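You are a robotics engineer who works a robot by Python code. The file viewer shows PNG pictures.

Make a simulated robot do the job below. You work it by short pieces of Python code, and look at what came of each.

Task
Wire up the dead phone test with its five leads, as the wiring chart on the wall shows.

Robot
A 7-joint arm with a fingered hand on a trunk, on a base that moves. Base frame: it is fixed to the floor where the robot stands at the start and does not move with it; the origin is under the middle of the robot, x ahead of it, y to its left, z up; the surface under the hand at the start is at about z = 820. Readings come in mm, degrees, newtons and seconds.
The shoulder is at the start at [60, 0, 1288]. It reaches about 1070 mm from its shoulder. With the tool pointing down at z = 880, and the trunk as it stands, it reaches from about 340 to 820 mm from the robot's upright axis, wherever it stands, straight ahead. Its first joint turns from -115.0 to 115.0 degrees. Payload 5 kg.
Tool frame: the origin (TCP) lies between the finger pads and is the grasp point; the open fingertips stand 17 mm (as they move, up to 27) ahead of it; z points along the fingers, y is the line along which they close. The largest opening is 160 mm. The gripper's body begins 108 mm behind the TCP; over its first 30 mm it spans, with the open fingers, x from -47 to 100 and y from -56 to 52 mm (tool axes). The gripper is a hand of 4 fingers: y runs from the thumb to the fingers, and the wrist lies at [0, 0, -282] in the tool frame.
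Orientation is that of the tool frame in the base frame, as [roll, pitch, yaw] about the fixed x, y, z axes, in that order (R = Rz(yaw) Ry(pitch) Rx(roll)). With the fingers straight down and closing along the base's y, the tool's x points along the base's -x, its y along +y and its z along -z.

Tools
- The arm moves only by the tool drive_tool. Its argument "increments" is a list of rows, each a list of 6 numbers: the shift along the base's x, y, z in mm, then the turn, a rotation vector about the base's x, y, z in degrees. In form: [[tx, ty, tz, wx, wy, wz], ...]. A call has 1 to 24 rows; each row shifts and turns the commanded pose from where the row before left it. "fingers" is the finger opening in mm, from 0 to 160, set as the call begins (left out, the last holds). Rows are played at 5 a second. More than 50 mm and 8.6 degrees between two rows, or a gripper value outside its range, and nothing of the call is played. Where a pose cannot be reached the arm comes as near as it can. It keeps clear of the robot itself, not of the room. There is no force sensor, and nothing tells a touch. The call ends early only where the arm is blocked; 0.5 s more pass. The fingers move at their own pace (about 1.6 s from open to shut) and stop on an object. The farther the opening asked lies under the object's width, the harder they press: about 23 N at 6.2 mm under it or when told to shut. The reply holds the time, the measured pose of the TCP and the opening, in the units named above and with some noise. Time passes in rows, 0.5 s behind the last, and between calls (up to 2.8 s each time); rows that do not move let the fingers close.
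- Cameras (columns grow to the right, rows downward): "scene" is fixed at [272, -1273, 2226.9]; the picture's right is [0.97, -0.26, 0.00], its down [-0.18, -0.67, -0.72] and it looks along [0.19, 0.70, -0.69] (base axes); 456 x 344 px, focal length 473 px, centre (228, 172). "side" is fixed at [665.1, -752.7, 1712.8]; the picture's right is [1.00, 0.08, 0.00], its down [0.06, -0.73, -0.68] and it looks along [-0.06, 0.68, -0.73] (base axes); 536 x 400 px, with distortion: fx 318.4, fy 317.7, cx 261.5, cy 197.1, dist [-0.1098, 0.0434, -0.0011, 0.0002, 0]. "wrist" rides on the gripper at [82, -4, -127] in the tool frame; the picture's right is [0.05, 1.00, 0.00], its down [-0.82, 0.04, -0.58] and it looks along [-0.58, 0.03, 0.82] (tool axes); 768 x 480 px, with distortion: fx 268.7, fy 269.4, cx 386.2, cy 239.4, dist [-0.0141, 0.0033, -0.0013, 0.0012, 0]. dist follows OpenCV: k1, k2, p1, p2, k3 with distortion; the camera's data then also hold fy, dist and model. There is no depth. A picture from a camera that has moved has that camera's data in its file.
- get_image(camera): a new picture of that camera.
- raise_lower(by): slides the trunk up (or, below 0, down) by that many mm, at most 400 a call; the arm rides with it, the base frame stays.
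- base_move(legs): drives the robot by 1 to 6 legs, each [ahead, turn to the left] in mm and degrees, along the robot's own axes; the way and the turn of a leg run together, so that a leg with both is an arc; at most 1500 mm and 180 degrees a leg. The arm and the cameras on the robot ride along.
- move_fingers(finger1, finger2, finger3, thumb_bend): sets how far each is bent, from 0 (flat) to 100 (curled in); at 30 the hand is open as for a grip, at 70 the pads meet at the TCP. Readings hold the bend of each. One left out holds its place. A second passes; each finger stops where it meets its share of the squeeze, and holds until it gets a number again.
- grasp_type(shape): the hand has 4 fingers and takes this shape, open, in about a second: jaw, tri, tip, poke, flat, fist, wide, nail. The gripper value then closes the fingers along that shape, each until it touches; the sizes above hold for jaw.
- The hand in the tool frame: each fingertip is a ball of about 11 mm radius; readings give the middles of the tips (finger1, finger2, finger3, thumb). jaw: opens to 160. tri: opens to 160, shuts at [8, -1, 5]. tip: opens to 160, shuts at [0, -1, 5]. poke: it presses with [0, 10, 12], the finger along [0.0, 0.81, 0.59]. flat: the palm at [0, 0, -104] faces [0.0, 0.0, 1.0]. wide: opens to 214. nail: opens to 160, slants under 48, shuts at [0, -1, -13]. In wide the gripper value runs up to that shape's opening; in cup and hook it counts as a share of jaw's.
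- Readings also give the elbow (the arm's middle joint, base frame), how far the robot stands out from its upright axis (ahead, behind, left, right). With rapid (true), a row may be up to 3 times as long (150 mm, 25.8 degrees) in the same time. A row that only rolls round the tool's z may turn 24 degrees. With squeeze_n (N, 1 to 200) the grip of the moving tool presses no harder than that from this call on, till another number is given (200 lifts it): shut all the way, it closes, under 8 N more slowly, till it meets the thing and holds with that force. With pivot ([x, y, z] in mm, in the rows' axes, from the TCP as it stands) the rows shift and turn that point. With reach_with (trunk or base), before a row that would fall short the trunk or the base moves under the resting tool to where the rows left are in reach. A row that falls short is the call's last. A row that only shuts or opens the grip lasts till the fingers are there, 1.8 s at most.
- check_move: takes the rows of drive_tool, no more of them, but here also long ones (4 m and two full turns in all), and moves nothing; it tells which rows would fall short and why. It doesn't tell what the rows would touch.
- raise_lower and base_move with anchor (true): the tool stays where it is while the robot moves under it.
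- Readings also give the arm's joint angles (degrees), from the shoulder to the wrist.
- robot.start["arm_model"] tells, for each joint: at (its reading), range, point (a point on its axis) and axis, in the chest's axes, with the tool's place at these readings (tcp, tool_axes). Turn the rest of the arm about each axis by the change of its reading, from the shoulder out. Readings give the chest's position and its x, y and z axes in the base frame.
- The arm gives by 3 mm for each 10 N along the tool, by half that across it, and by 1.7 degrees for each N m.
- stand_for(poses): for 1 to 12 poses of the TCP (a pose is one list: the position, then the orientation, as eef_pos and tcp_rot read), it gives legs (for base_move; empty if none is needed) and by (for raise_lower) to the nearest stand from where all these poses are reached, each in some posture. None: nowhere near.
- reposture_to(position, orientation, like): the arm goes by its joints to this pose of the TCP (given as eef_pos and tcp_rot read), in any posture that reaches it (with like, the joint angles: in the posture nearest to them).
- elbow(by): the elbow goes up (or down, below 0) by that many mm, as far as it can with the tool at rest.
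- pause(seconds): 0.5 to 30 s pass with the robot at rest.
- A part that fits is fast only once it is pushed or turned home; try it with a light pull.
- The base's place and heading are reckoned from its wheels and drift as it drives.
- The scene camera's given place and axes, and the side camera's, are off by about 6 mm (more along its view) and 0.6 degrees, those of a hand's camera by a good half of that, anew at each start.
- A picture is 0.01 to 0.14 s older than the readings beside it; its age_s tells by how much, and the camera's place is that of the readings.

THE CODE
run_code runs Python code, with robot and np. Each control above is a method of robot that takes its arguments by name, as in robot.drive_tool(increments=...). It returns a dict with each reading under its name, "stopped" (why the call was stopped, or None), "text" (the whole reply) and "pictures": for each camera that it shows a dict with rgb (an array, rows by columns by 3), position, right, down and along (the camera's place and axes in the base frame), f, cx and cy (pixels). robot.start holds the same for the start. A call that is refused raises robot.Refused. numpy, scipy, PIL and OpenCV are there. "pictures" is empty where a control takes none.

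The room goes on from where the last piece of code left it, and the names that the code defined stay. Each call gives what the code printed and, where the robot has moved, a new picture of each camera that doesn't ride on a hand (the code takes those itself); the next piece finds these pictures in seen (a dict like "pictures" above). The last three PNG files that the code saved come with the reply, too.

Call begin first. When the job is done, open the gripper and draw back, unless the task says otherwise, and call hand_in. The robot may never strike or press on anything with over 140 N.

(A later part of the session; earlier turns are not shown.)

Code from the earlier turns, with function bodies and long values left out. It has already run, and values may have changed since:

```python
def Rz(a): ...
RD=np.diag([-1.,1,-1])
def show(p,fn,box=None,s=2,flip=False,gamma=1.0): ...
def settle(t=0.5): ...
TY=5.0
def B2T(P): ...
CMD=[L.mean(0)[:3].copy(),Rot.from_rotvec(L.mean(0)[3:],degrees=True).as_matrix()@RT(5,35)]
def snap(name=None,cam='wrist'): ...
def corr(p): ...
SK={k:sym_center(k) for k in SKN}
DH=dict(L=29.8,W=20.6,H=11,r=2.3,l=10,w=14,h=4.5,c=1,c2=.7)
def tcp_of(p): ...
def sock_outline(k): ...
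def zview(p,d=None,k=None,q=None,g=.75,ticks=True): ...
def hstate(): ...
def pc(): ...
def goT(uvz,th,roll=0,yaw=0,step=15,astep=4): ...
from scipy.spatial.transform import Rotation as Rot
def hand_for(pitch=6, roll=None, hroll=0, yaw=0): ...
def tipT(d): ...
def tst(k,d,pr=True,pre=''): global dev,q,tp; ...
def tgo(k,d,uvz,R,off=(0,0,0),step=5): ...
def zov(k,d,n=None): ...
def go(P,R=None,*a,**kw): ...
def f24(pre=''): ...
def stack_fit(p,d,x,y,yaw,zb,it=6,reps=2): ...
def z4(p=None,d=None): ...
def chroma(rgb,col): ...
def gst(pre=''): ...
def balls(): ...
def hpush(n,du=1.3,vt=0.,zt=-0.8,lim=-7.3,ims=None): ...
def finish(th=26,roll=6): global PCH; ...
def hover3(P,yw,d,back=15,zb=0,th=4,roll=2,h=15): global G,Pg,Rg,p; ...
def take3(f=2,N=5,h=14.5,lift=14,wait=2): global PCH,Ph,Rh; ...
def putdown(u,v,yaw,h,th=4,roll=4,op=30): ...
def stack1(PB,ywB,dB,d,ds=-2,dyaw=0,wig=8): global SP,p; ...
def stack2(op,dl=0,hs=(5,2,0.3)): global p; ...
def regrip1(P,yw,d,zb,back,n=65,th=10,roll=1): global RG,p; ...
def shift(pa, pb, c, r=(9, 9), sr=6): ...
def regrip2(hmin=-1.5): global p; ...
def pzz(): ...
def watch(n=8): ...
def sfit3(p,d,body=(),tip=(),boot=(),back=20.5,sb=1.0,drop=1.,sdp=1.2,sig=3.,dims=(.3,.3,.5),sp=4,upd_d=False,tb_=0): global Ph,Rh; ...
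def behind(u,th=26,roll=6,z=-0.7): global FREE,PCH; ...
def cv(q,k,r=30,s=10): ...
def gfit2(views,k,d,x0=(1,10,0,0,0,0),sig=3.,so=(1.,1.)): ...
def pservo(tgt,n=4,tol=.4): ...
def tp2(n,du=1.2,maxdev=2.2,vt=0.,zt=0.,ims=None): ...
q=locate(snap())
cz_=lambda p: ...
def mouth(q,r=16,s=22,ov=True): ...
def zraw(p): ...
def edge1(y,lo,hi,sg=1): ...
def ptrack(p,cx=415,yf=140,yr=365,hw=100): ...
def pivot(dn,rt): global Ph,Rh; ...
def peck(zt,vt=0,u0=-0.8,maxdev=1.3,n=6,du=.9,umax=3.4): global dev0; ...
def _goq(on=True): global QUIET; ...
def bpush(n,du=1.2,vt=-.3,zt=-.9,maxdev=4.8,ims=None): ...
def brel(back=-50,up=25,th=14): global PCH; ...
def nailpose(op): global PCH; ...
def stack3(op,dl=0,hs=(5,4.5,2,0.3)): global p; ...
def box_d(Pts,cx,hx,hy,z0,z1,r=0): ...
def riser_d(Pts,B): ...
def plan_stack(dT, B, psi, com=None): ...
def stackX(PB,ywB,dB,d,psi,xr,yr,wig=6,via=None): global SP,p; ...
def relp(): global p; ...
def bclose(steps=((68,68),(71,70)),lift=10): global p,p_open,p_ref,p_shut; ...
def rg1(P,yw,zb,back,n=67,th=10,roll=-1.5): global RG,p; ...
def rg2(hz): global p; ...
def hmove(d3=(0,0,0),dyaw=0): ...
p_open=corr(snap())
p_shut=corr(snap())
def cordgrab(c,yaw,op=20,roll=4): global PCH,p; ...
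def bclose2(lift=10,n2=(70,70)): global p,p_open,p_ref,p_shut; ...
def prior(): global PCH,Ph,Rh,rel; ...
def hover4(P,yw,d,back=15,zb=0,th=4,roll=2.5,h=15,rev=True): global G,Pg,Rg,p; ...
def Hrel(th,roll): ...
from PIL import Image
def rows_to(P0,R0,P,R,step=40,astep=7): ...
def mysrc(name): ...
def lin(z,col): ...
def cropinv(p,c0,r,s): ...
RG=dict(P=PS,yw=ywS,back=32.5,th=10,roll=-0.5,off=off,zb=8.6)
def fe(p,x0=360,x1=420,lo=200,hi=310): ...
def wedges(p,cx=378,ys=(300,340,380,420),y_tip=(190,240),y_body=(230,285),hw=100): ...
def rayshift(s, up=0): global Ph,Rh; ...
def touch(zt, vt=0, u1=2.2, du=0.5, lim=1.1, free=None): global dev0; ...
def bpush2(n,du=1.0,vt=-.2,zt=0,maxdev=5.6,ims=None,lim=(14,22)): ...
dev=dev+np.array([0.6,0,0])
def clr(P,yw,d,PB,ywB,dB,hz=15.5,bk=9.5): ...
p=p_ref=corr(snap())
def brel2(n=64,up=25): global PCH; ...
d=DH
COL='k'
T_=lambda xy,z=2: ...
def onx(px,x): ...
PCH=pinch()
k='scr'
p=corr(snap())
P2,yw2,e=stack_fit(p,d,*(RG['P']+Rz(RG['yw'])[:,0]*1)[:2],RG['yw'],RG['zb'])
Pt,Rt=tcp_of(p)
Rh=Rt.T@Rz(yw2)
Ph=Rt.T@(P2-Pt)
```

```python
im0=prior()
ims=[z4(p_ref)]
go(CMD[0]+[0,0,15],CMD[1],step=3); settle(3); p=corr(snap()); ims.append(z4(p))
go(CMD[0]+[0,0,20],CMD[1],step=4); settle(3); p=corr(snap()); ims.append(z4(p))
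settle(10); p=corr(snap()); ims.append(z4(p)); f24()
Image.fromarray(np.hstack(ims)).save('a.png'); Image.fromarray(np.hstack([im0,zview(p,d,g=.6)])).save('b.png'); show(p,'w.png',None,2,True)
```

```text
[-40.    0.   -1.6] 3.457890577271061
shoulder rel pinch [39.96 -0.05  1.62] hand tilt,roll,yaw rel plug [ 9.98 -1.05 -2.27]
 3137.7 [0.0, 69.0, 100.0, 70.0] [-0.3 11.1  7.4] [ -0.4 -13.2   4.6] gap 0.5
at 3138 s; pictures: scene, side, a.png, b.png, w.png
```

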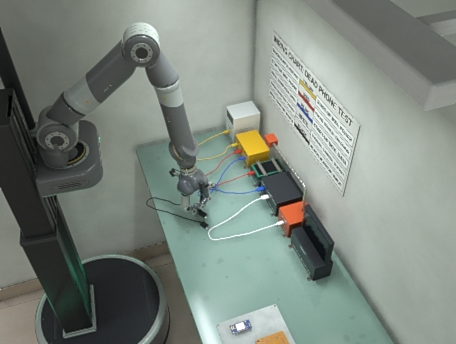

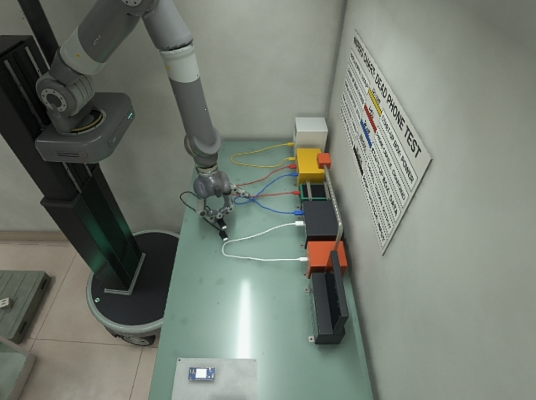

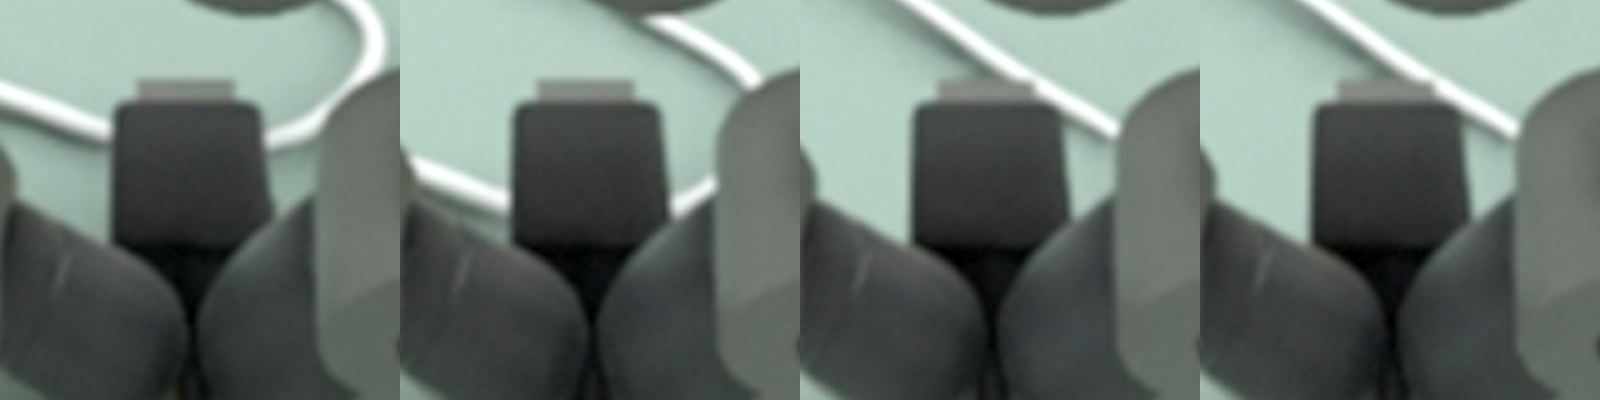

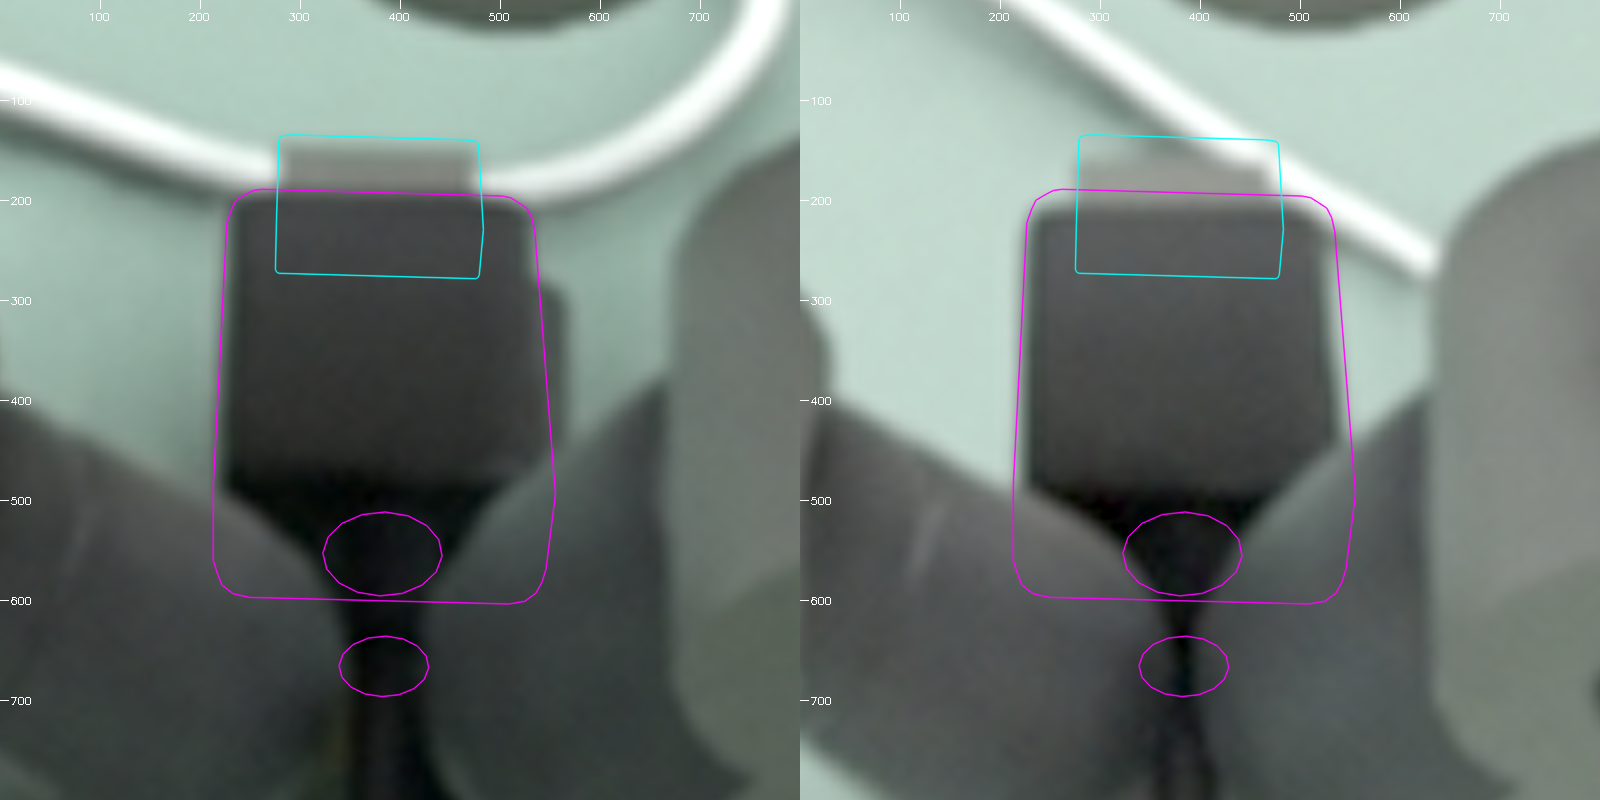

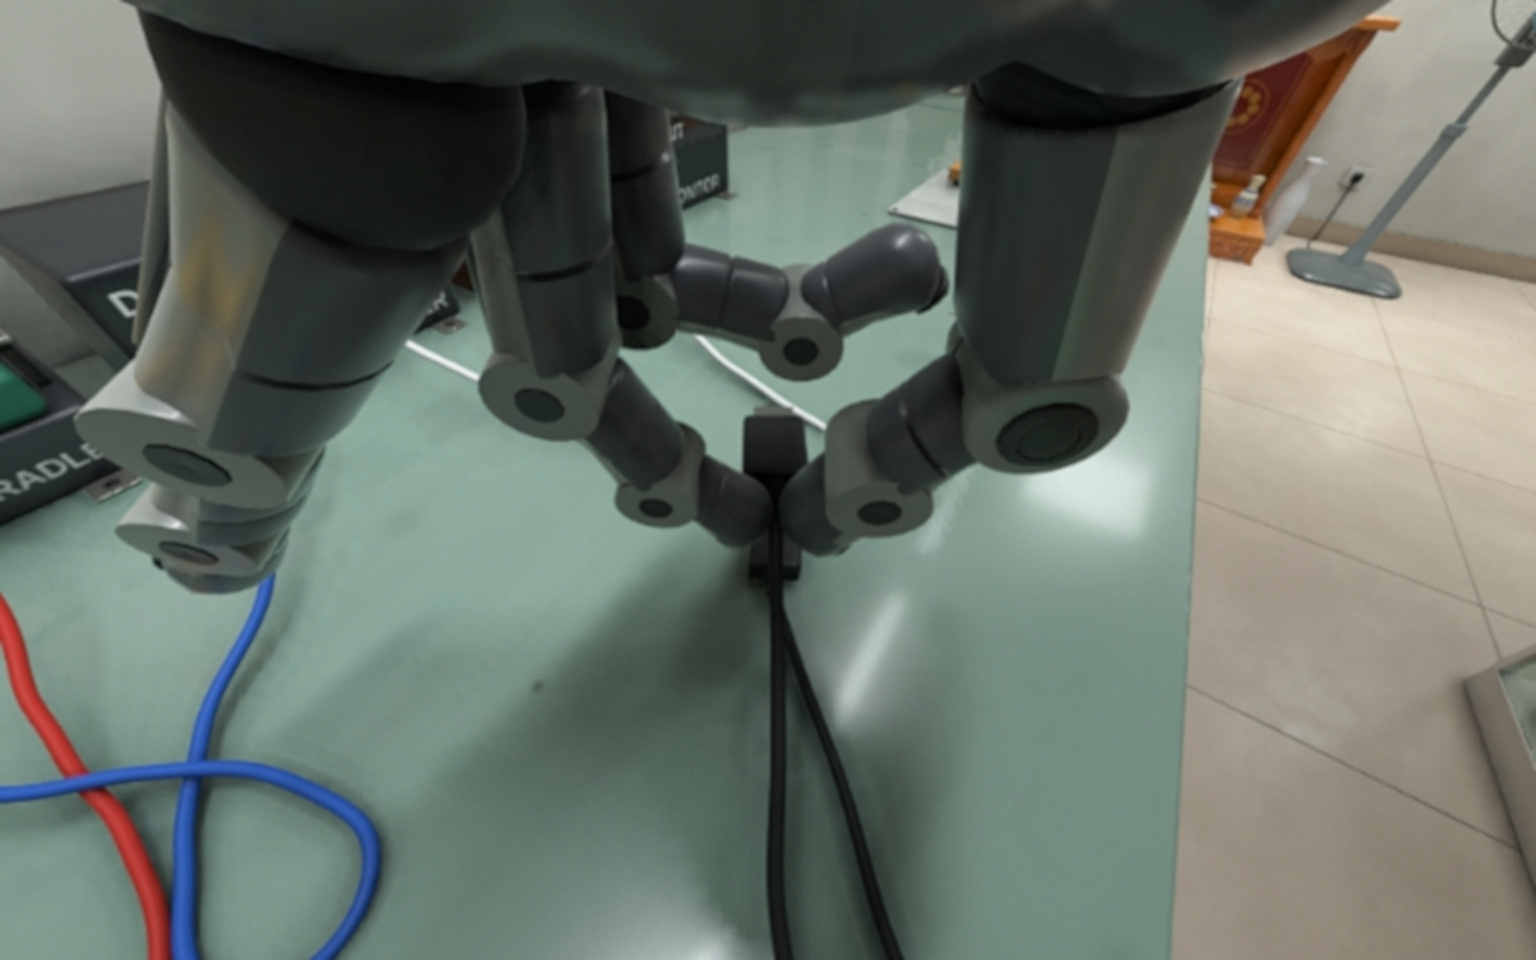

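```python
print(np.round(B2T(CMD[0]+CMD[1]@PCH),1), SK['scr'], sock_outline('scr').shape)
print(mysrc('sock_outline')[-1][1]); print(mysrc('parts')[-1][1]); print(mysrc('hstate')[-1][1]); print(mysrc('HR')[-1][1])
goT((530,-150,895),10,-1,-35,step=8,astep=3); settle(); p=corr(snap()); ims=[z4(p)]
goT((610,-170,890),10,-1,-10,step=8,astep=3); settle(); p=corr(snap()); ims.append(z4(p)); f24()
Image.fromarray(np.hstack(ims)).save('a.png'); show(p,'w.png',None,2,True)
```

```text
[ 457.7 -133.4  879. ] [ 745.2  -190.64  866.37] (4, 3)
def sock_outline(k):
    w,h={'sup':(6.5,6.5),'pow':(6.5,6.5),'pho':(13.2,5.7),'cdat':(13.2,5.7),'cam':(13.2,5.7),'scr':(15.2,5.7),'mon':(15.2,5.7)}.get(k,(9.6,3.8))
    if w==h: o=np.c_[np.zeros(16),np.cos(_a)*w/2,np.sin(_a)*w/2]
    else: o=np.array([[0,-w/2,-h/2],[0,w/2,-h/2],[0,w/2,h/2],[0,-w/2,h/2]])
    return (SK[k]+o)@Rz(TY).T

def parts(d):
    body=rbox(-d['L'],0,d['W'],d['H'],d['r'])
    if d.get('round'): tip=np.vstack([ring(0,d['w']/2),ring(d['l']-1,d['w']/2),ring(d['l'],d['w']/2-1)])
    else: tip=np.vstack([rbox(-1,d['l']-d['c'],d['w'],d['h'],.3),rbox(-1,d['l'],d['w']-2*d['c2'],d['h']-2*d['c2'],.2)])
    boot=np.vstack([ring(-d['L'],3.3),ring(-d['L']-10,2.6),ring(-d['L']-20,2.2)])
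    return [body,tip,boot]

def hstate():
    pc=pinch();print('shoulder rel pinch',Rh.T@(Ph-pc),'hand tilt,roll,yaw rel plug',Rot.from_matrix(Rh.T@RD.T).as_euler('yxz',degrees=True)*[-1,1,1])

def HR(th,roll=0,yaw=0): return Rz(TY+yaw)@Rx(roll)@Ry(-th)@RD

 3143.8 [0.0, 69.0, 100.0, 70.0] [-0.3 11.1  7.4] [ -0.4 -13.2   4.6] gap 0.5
at 3144 s; pictures: scene, side, a.png, w.png
```

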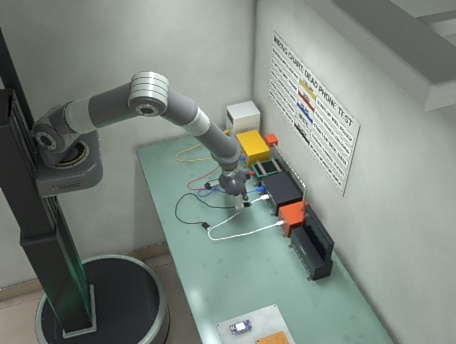

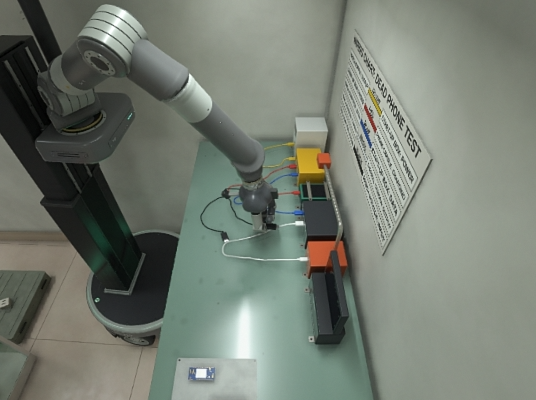

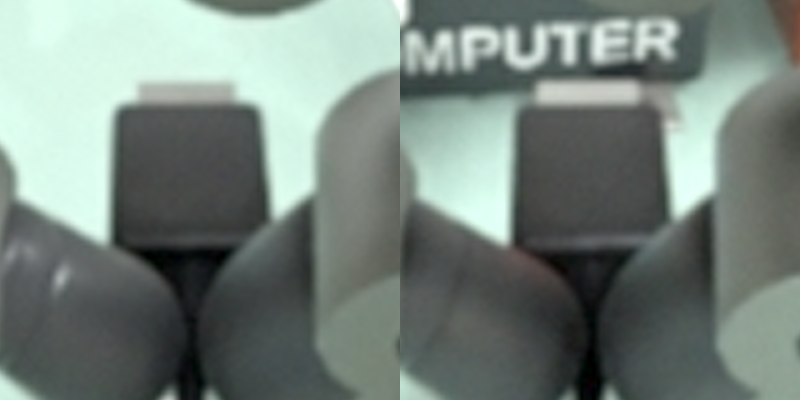

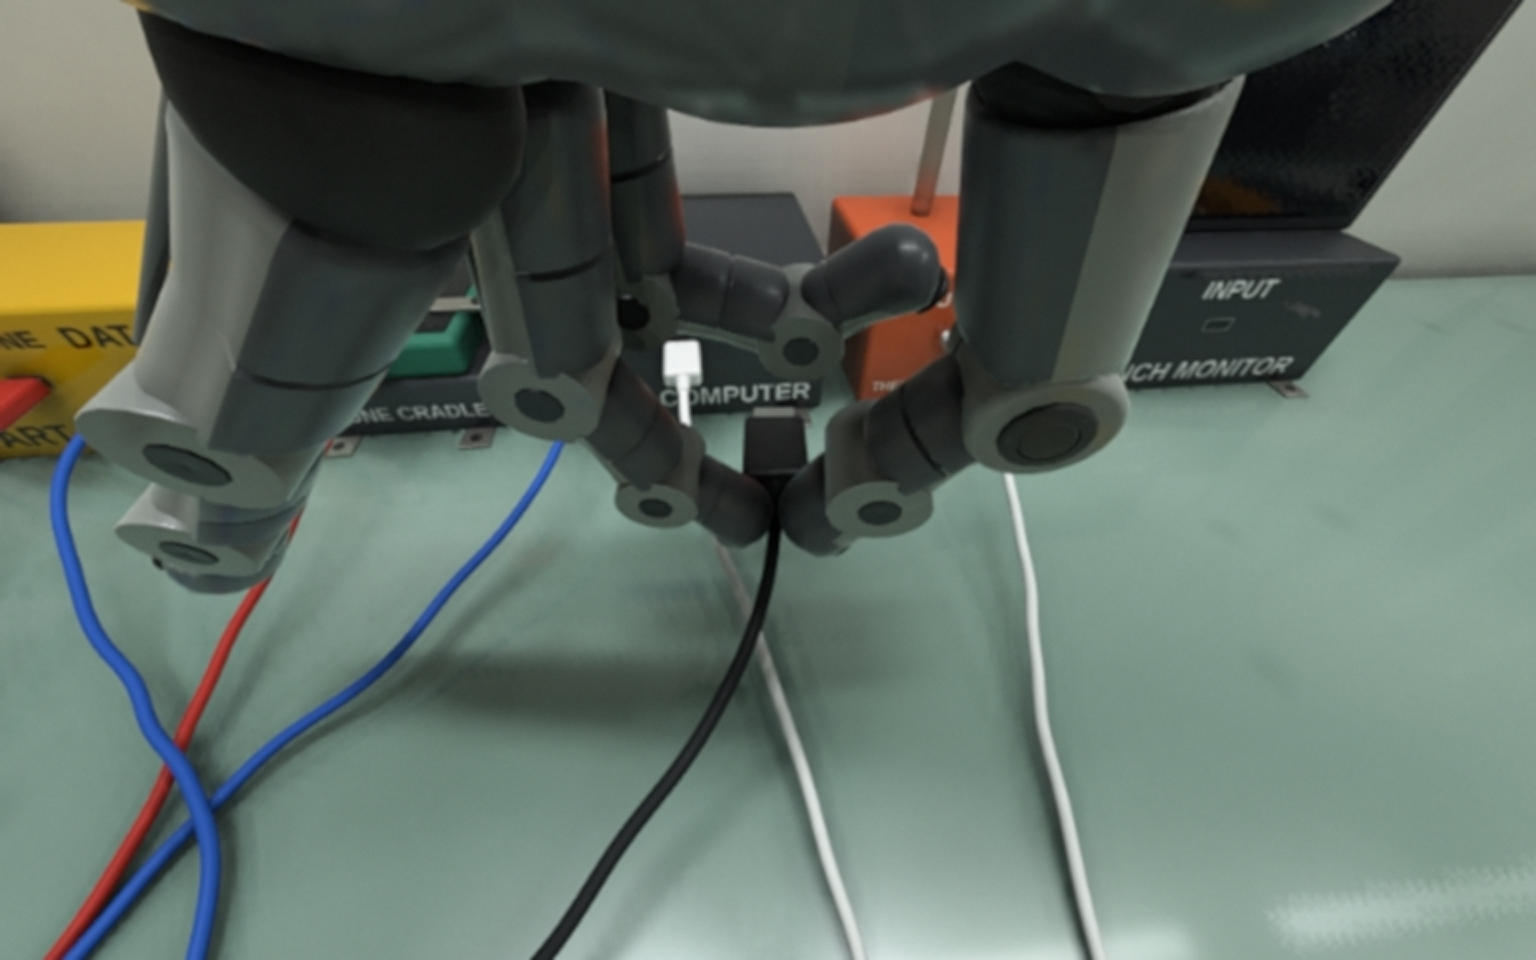

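```python
pA=p
goT((585,-215,868),10,-1,0,step=8,astep=3); settle(3)
ps=[corr(snap()) for i in range(4)]; p=dict(ps[0]); p['rgb']=np.mean([x['rgb'].astype(float) for x in ps],0).round().astype(np.uint8); p_ref=p
def kedges(p,cx=378,ys=(250,300,350,400,430),y_tip=(130,185),y_body=(185,235),hw=153,tw=98,gam=1.0,pr=True):
    z_=zraw(p); L_=(np.clip(z_.mean(2),0,255)/255)**gam; body=[]; tip=[]
    for y in ys:
        row=L_[y-10:y+10].mean(0); body+=[(edge1(row,cx-hw-35,cx-hw+35,-1),y),(edge1(row,cx+hw-35,cx+hw+35,1),y)]
    for x in (cx-60,cx,cx+60):
        col=L_[:,x-12:x+12].mean(1); tip.append((x,edge1(col,*y_tip,-1))); body.append((x,edge1(col,*y_body,-1)))
    ym=int((tip[1][1]+body[-2][1])/2); row=L_[ym-5:ym+5].mean(0)
    tip+=[(edge1(row,cx-tw-30,cx-tw+30,-1),ym),(edge1(row,cx+tw-30,cx+tw+30,1),ym)]
    if pr: print(np.round(body).tolist(),np.round(tip).tolist())
    return body,tip
b1,t1=kedges(p); b2,t2=kedges(p,gam=2.2)
Image.fromarray(np.hstack([zview(p,g=.6),zview(p,d,g=.6)])).save('a.png')
```

```text
[[230.0, 250.0], [530.0, 250.0], [228.0, 300.0], [533.0, 300.0], [227.0, 350.0], [540.0, 350.0], [223.0, 400.0], [543.0, 400.0], [221.0, 430.0], [544.0, 430.0], [318.0, 210.0], [378.0, 209.0], [438.0, 209.0]] [[318.0, 166.0], [378.0, 166.0], [438.0, 166.0], [280.0, 187.0], [476.0, 187.0]]
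[[225.0, 250.0], [534.0, 250.0], [224.0, 300.0], [537.0, 300.0], [222.0, 350.0], [544.0, 350.0], [218.0, 400.0], [548.0, 400.0], [217.0, 430.0], [547.0, 430.0], [318.0, 206.0], [378.0, 207.0], [438.0, 206.0]] [[318.0, 165.0], [378.0, 165.0], [438.0, 165.0], [278.0, 185.0], [478.0, 185.0]]
at 3149 s; pictures: scene, side, a.png
```

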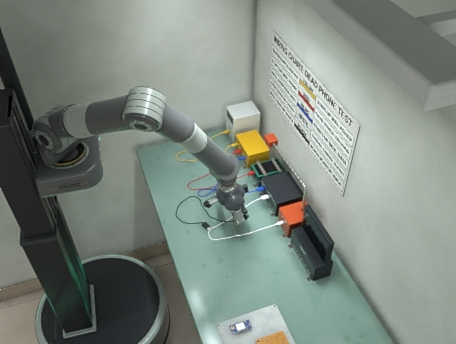

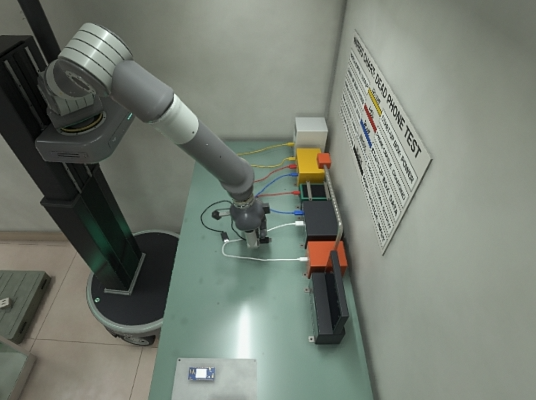

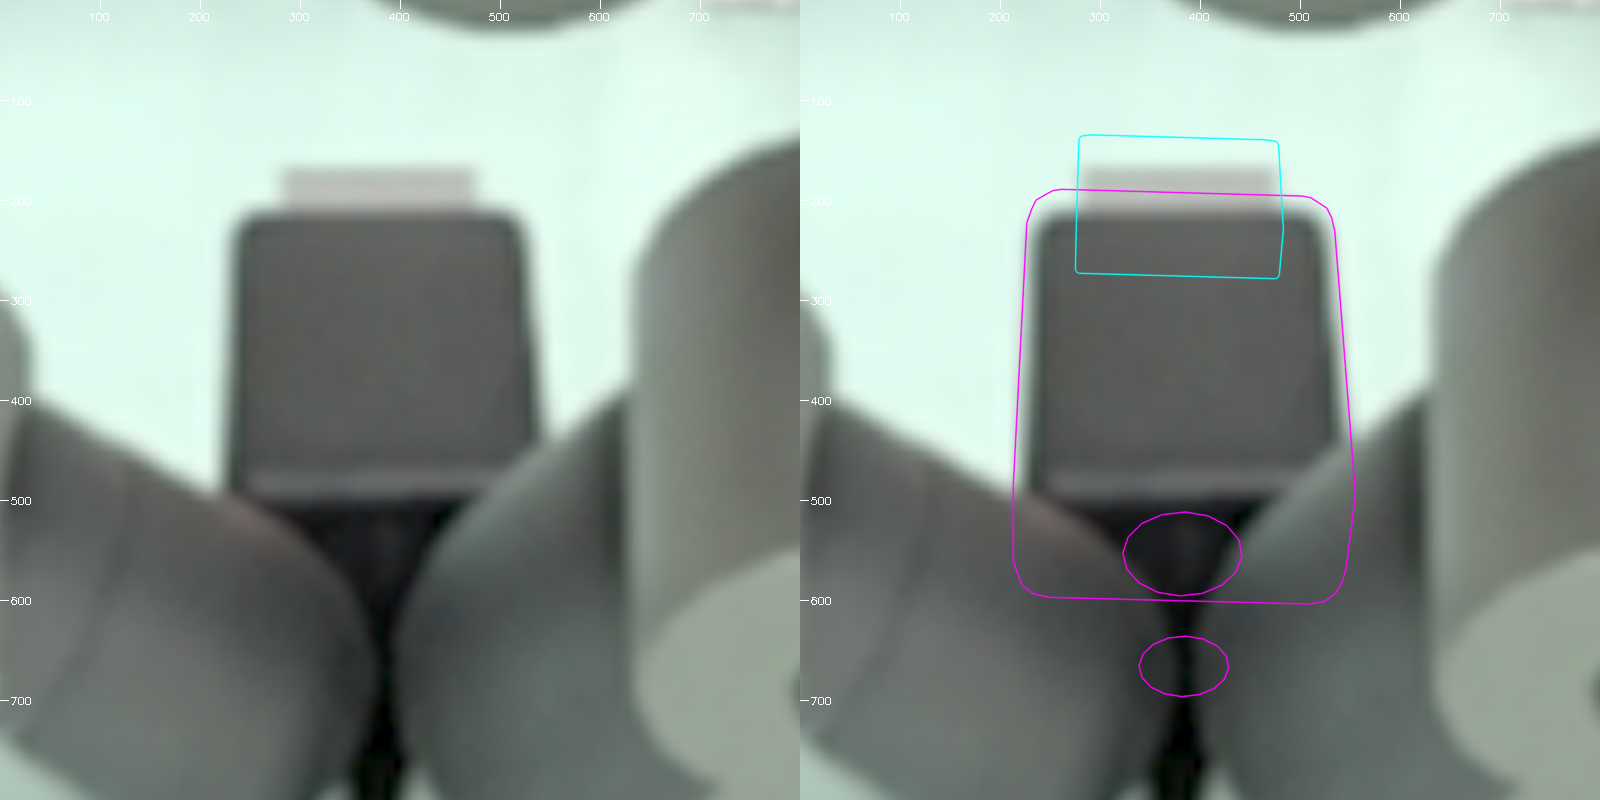

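```python
print(mysrc('zpx')[-1][1]); print(mysrc('sdist')[-1][1]); print(mysrc('rbox')[-1][1]); print(mysrc('pc')[-1][1]);print(mysrc('tipT')[-1][1]); print(mysrc('stack_fit')[-1][1])
bo,to=kedges(p_open,ys=(235,260),y_tip=(120,170),y_body=(175,225),gam=2.2)
bs,ts=kedges(p_shut,cx=370,ys=(215,245),y_tip=(95,145),y_body=(150,200),gam=2.2)
Image.fromarray(np.hstack([zview(p_open,g=.5),zview(p_shut,g=.5)])).save('a.png')
```

```text
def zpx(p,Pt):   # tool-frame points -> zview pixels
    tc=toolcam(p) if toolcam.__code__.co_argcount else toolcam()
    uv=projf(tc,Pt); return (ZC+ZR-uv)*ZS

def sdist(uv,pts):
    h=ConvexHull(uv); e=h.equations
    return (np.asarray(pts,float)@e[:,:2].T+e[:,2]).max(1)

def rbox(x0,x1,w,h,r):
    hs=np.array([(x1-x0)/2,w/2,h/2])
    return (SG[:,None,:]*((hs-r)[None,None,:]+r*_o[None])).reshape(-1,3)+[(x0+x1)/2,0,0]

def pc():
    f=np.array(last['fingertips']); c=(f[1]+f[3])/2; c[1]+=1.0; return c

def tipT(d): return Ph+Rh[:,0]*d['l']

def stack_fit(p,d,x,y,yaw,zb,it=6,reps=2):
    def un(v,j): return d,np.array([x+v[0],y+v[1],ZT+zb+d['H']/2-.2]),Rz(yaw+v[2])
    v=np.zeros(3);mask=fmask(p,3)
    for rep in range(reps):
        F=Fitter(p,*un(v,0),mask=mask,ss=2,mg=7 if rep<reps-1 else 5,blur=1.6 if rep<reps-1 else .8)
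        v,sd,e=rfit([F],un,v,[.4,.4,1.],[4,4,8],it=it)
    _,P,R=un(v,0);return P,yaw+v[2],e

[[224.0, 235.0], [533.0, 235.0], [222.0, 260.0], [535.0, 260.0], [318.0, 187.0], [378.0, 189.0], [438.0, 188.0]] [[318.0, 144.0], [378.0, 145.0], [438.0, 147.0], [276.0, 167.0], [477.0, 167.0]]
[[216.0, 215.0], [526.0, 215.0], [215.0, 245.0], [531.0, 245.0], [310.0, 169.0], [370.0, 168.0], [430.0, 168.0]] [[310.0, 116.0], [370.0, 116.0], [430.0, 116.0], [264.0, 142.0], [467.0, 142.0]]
at 3149 s; pictures: a.png
```

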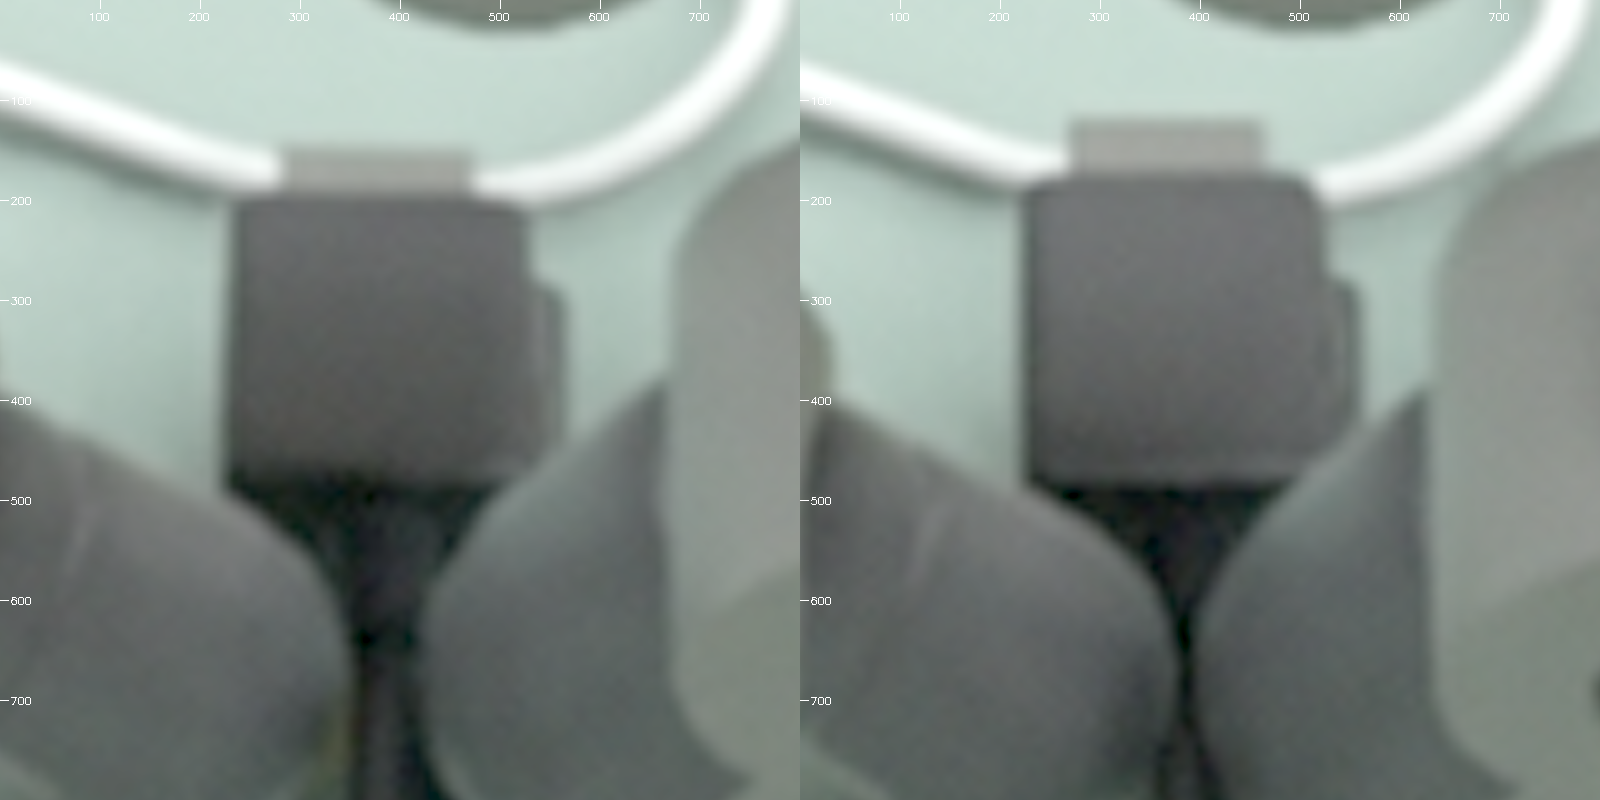

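```python
d['l']=9.3; d['W']=20.4
prior()
Ph=Ph-Rh[:,2]*1.5
PhP,RhP=Ph.copy(),Rh.copy()
p=p_ref
sfit3(p,d,b2,t2,back=40.2,sb=.8,drop=0,sdp=.6,sp=1.5)
print(tipT(d), PhP+RhP[:,0]*d['l'])
Image.fromarray(np.hstack([zview(p,g=.6),zview(p,d,g=.6)])).save('a.png')
TK=dict(cx=380,yf=207,yr=495,hw=155); T0=ptrack(p_ref,**TK); print(T0)
RI=hand_for(pitch=0.5,roll=0); print(Rot.from_matrix(Rz(-TY)@RI@RD.T).as_euler('yxz',degrees=True))
```

```text
[-40.2  -0.   -1.6] 2.8685614828681008
shoulder rel pinch [40.15  0.03  1.62] hand tilt,roll,yaw rel plug [ 9.98 -1.05 -2.37]
res [ 1.  1. -0. -0. -0.  2.  1.  1.  0. -1.  1.  1.  2. -2. -1. -2.  0. -0.] sd [0.62 0.11 0.46 1.67 0.67 0.35] dims [20.66, 11.31, 29.8]
shoulder rel pinch [40.64 -0.28  0.45] hand tilt,roll,yaw rel plug [11.25  1.1  -2.38]
[-49.38   1.76  15.33] [-49.04   2.03  14.41]
[380.1 302.8 209.2 496. ]
[-11.75   1.12  -2.37]
at 3149 s; pictures: a.png
```

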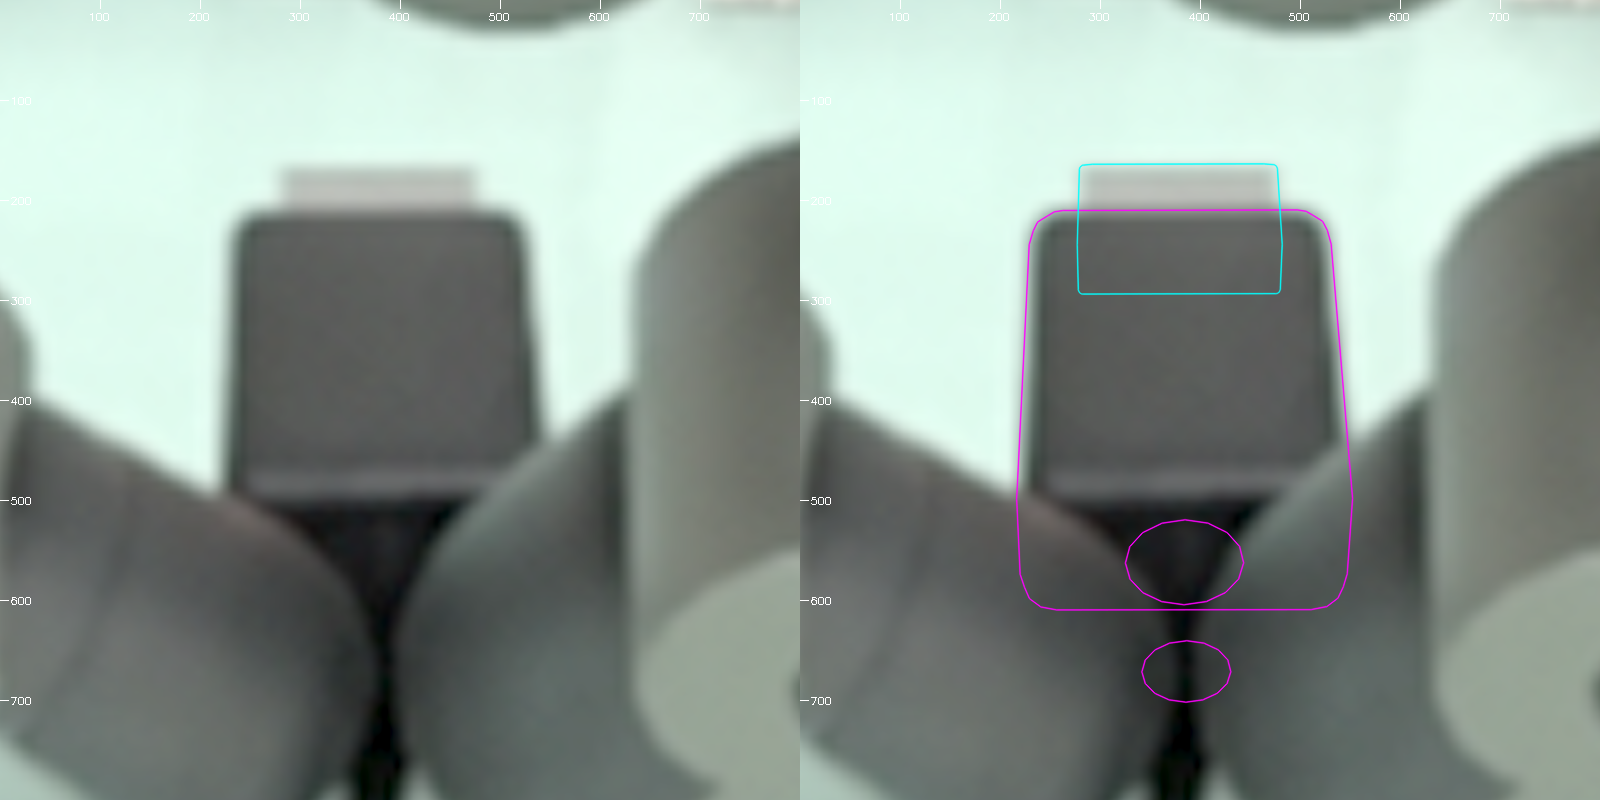

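```python
tgo(k,d,[-45,0,8],RI,step=8); tst(k,d); tgo(k,d,[-22,0,0],RI); tst(k,d); print(ptrack(q,**TK)-T0)
Image.fromarray(zov(k,d)).save('a.png'); show(q,'w.png',None,2,True)
```

```text
tip [-44.64   1.01  10.87] dev [0.36 1.01 2.87] rpy [ 0.6 -0.2  0.5] f3 66.7 n 11 [-0.3, 11.1, 7.4] [-0.4, -13.2, 4.6]
 tip [-21.09   0.77   1.9 ] dev [0.91 0.77 1.9 ] rpy [ 0.6 -0.2  0.4] f3 41.5 n 8 [-0.3, 11.1, 7.4] [-0.4, -13.2, 4.6]
[-19.6  40.1   0.7  -1.5]
at 3153 s; pictures: scene, side, a.png, w.png
```

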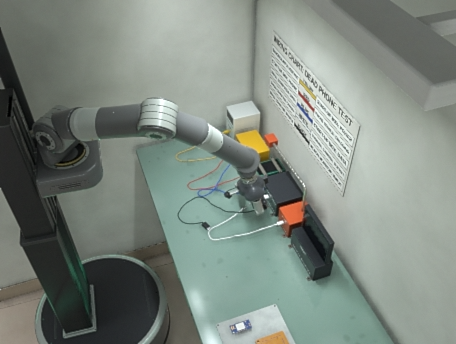

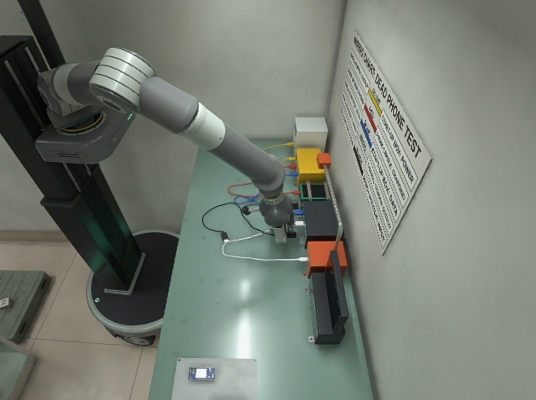

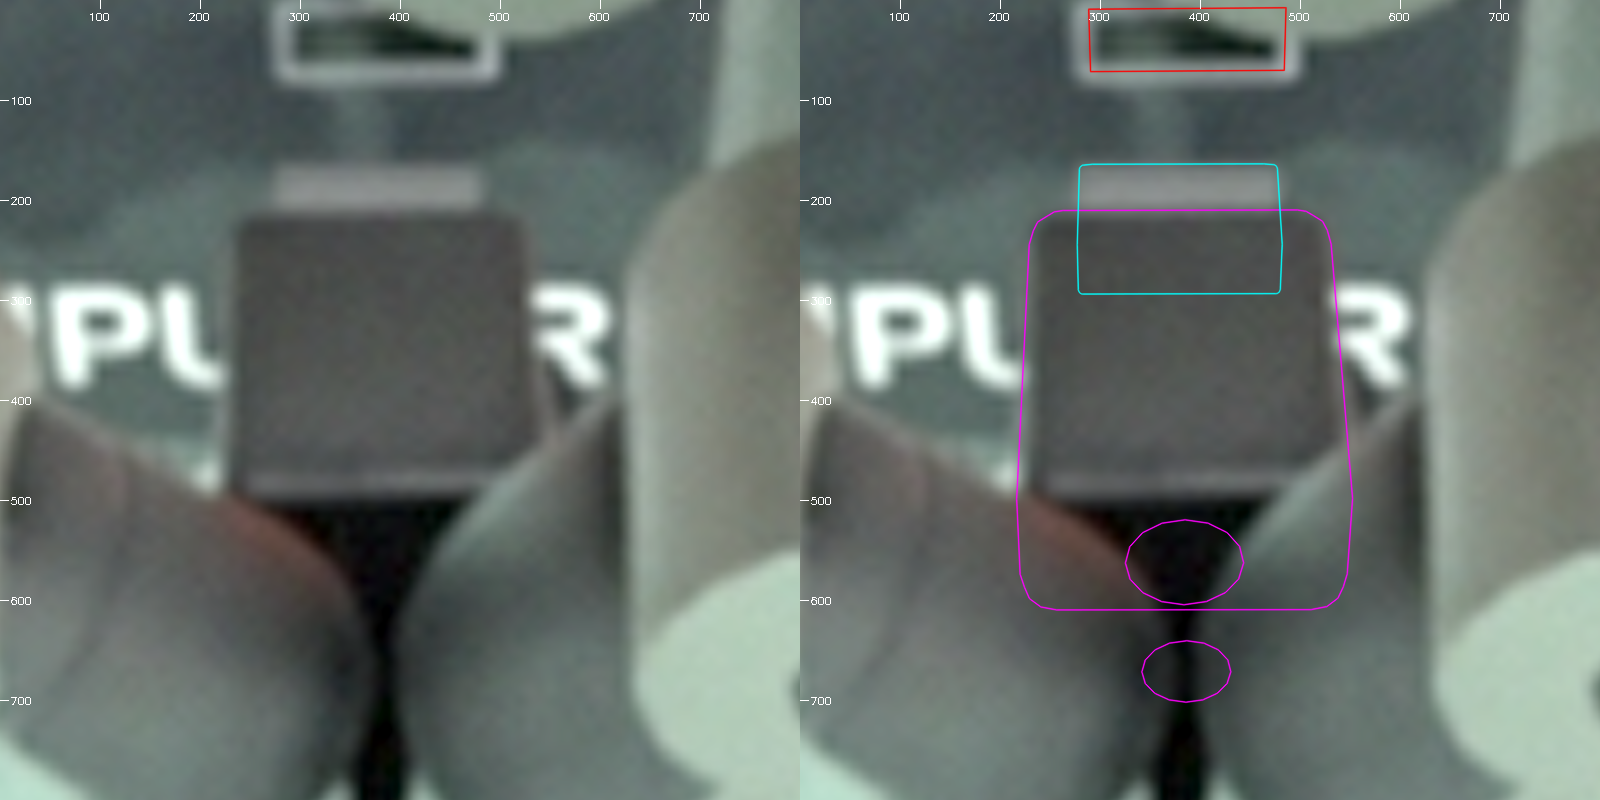

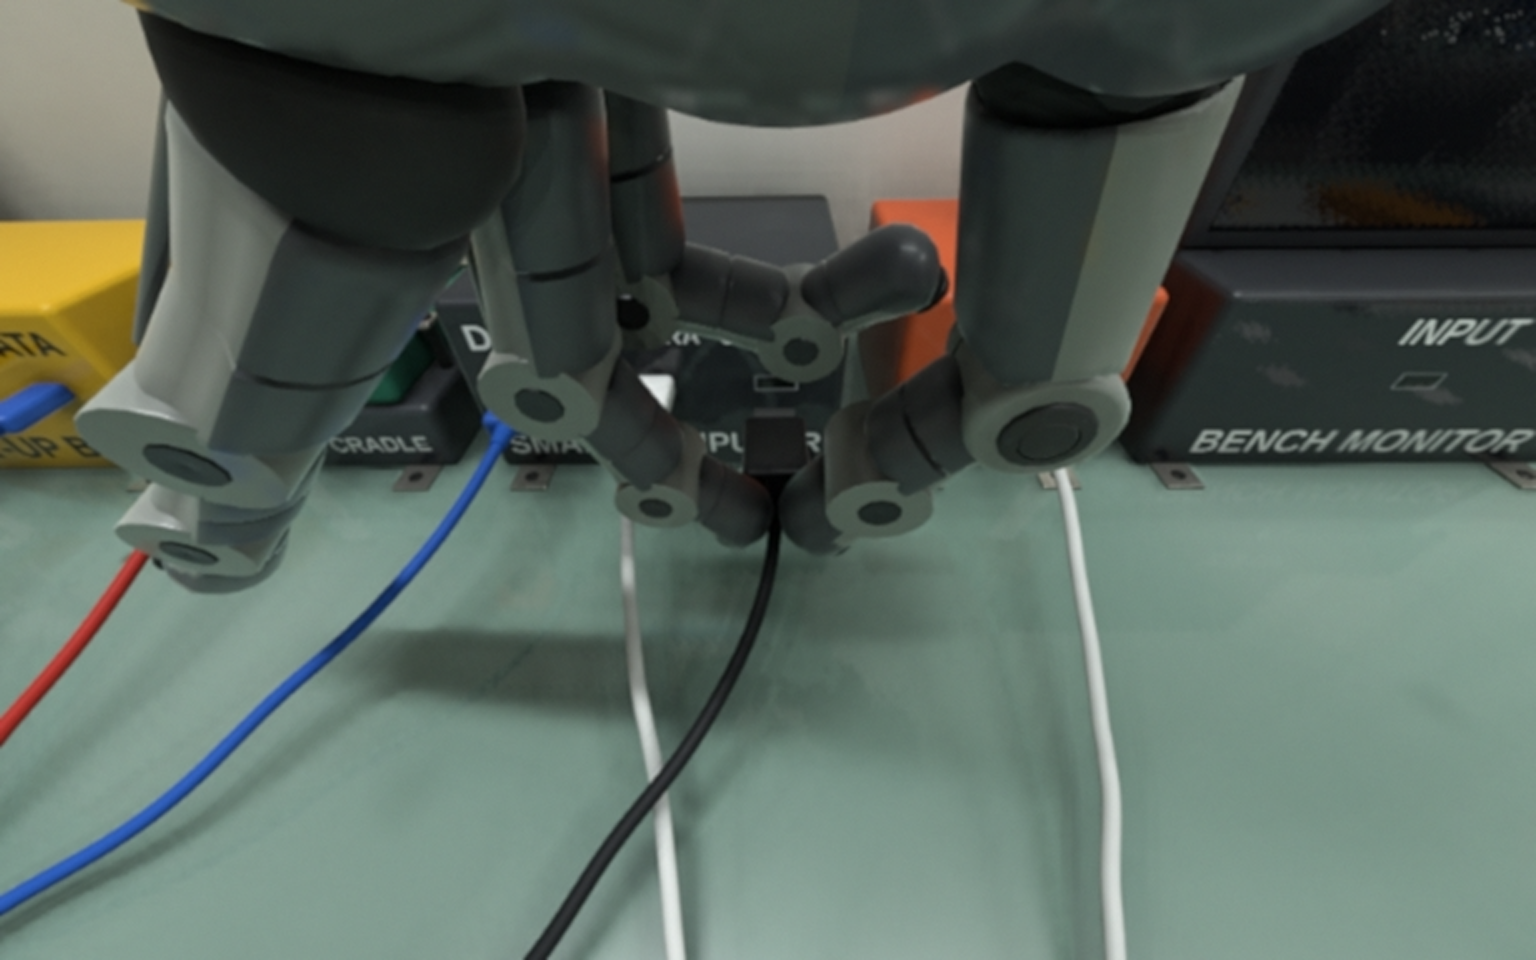

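```python
print(mysrc('chroma')[-1][1]); print(mysrc('tmove')[-1][1])
_chroma0=chroma
def chroma(c,col):
    if col=='k': return c[...,0]-c[...,1]
    return _chroma0(c,col)
_ptrack0=ptrack
def ptrack(p,cx=380,yf=207,yr=495,hw=155):
    if COL!='k': return _ptrack0(p,cx,yf,yr,hw)
    z=zraw(p); c=z[...,0]-z[...,1]; L=z.sum(2)
    f=edge1(L[:,cx-70:cx+70].mean(1),yf-30,yf+40,-1); r=edge1(L[:,cx-70:cx+50].mean(1),yr-50,yr+50,-1)
    row=c[yf+40:yf+190].mean(0); l=edge1(row,cx-hw-40,cx-hw+40); rr=edge1(row,cx+hw-40,cx+hw+40,-1)
    return np.array([(l+rr)/2,rr-l,f,r]).round(1)
print(ptrack(p_ref,**TK),ptrack(q,**TK)); T0=ptrack(q,**TK)
devs=[]
for u in (-12,-7,-3.5):
    tgo(k,d,[u,0,0],RI,off=dev,step=3); tst(k,d); devs.append(dev.copy()); print(ptrack(q,**TK)-T0)
Image.fromarray(zov(k,d)).save('a.png')
```

```text
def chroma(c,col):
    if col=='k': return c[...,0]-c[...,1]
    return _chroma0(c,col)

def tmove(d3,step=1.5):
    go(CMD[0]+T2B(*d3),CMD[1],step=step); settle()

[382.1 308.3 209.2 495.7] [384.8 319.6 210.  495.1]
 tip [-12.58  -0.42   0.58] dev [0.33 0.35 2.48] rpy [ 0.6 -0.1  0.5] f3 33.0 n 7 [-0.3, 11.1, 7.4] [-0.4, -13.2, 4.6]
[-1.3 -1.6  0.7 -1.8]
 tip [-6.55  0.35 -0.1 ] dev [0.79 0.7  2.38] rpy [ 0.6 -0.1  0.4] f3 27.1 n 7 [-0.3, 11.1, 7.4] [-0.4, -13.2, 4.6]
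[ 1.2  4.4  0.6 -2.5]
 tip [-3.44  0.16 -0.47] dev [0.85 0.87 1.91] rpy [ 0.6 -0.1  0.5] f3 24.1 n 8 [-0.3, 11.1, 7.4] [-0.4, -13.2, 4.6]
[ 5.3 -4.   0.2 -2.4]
at 3158 s; pictures: scene, side, a.png
```

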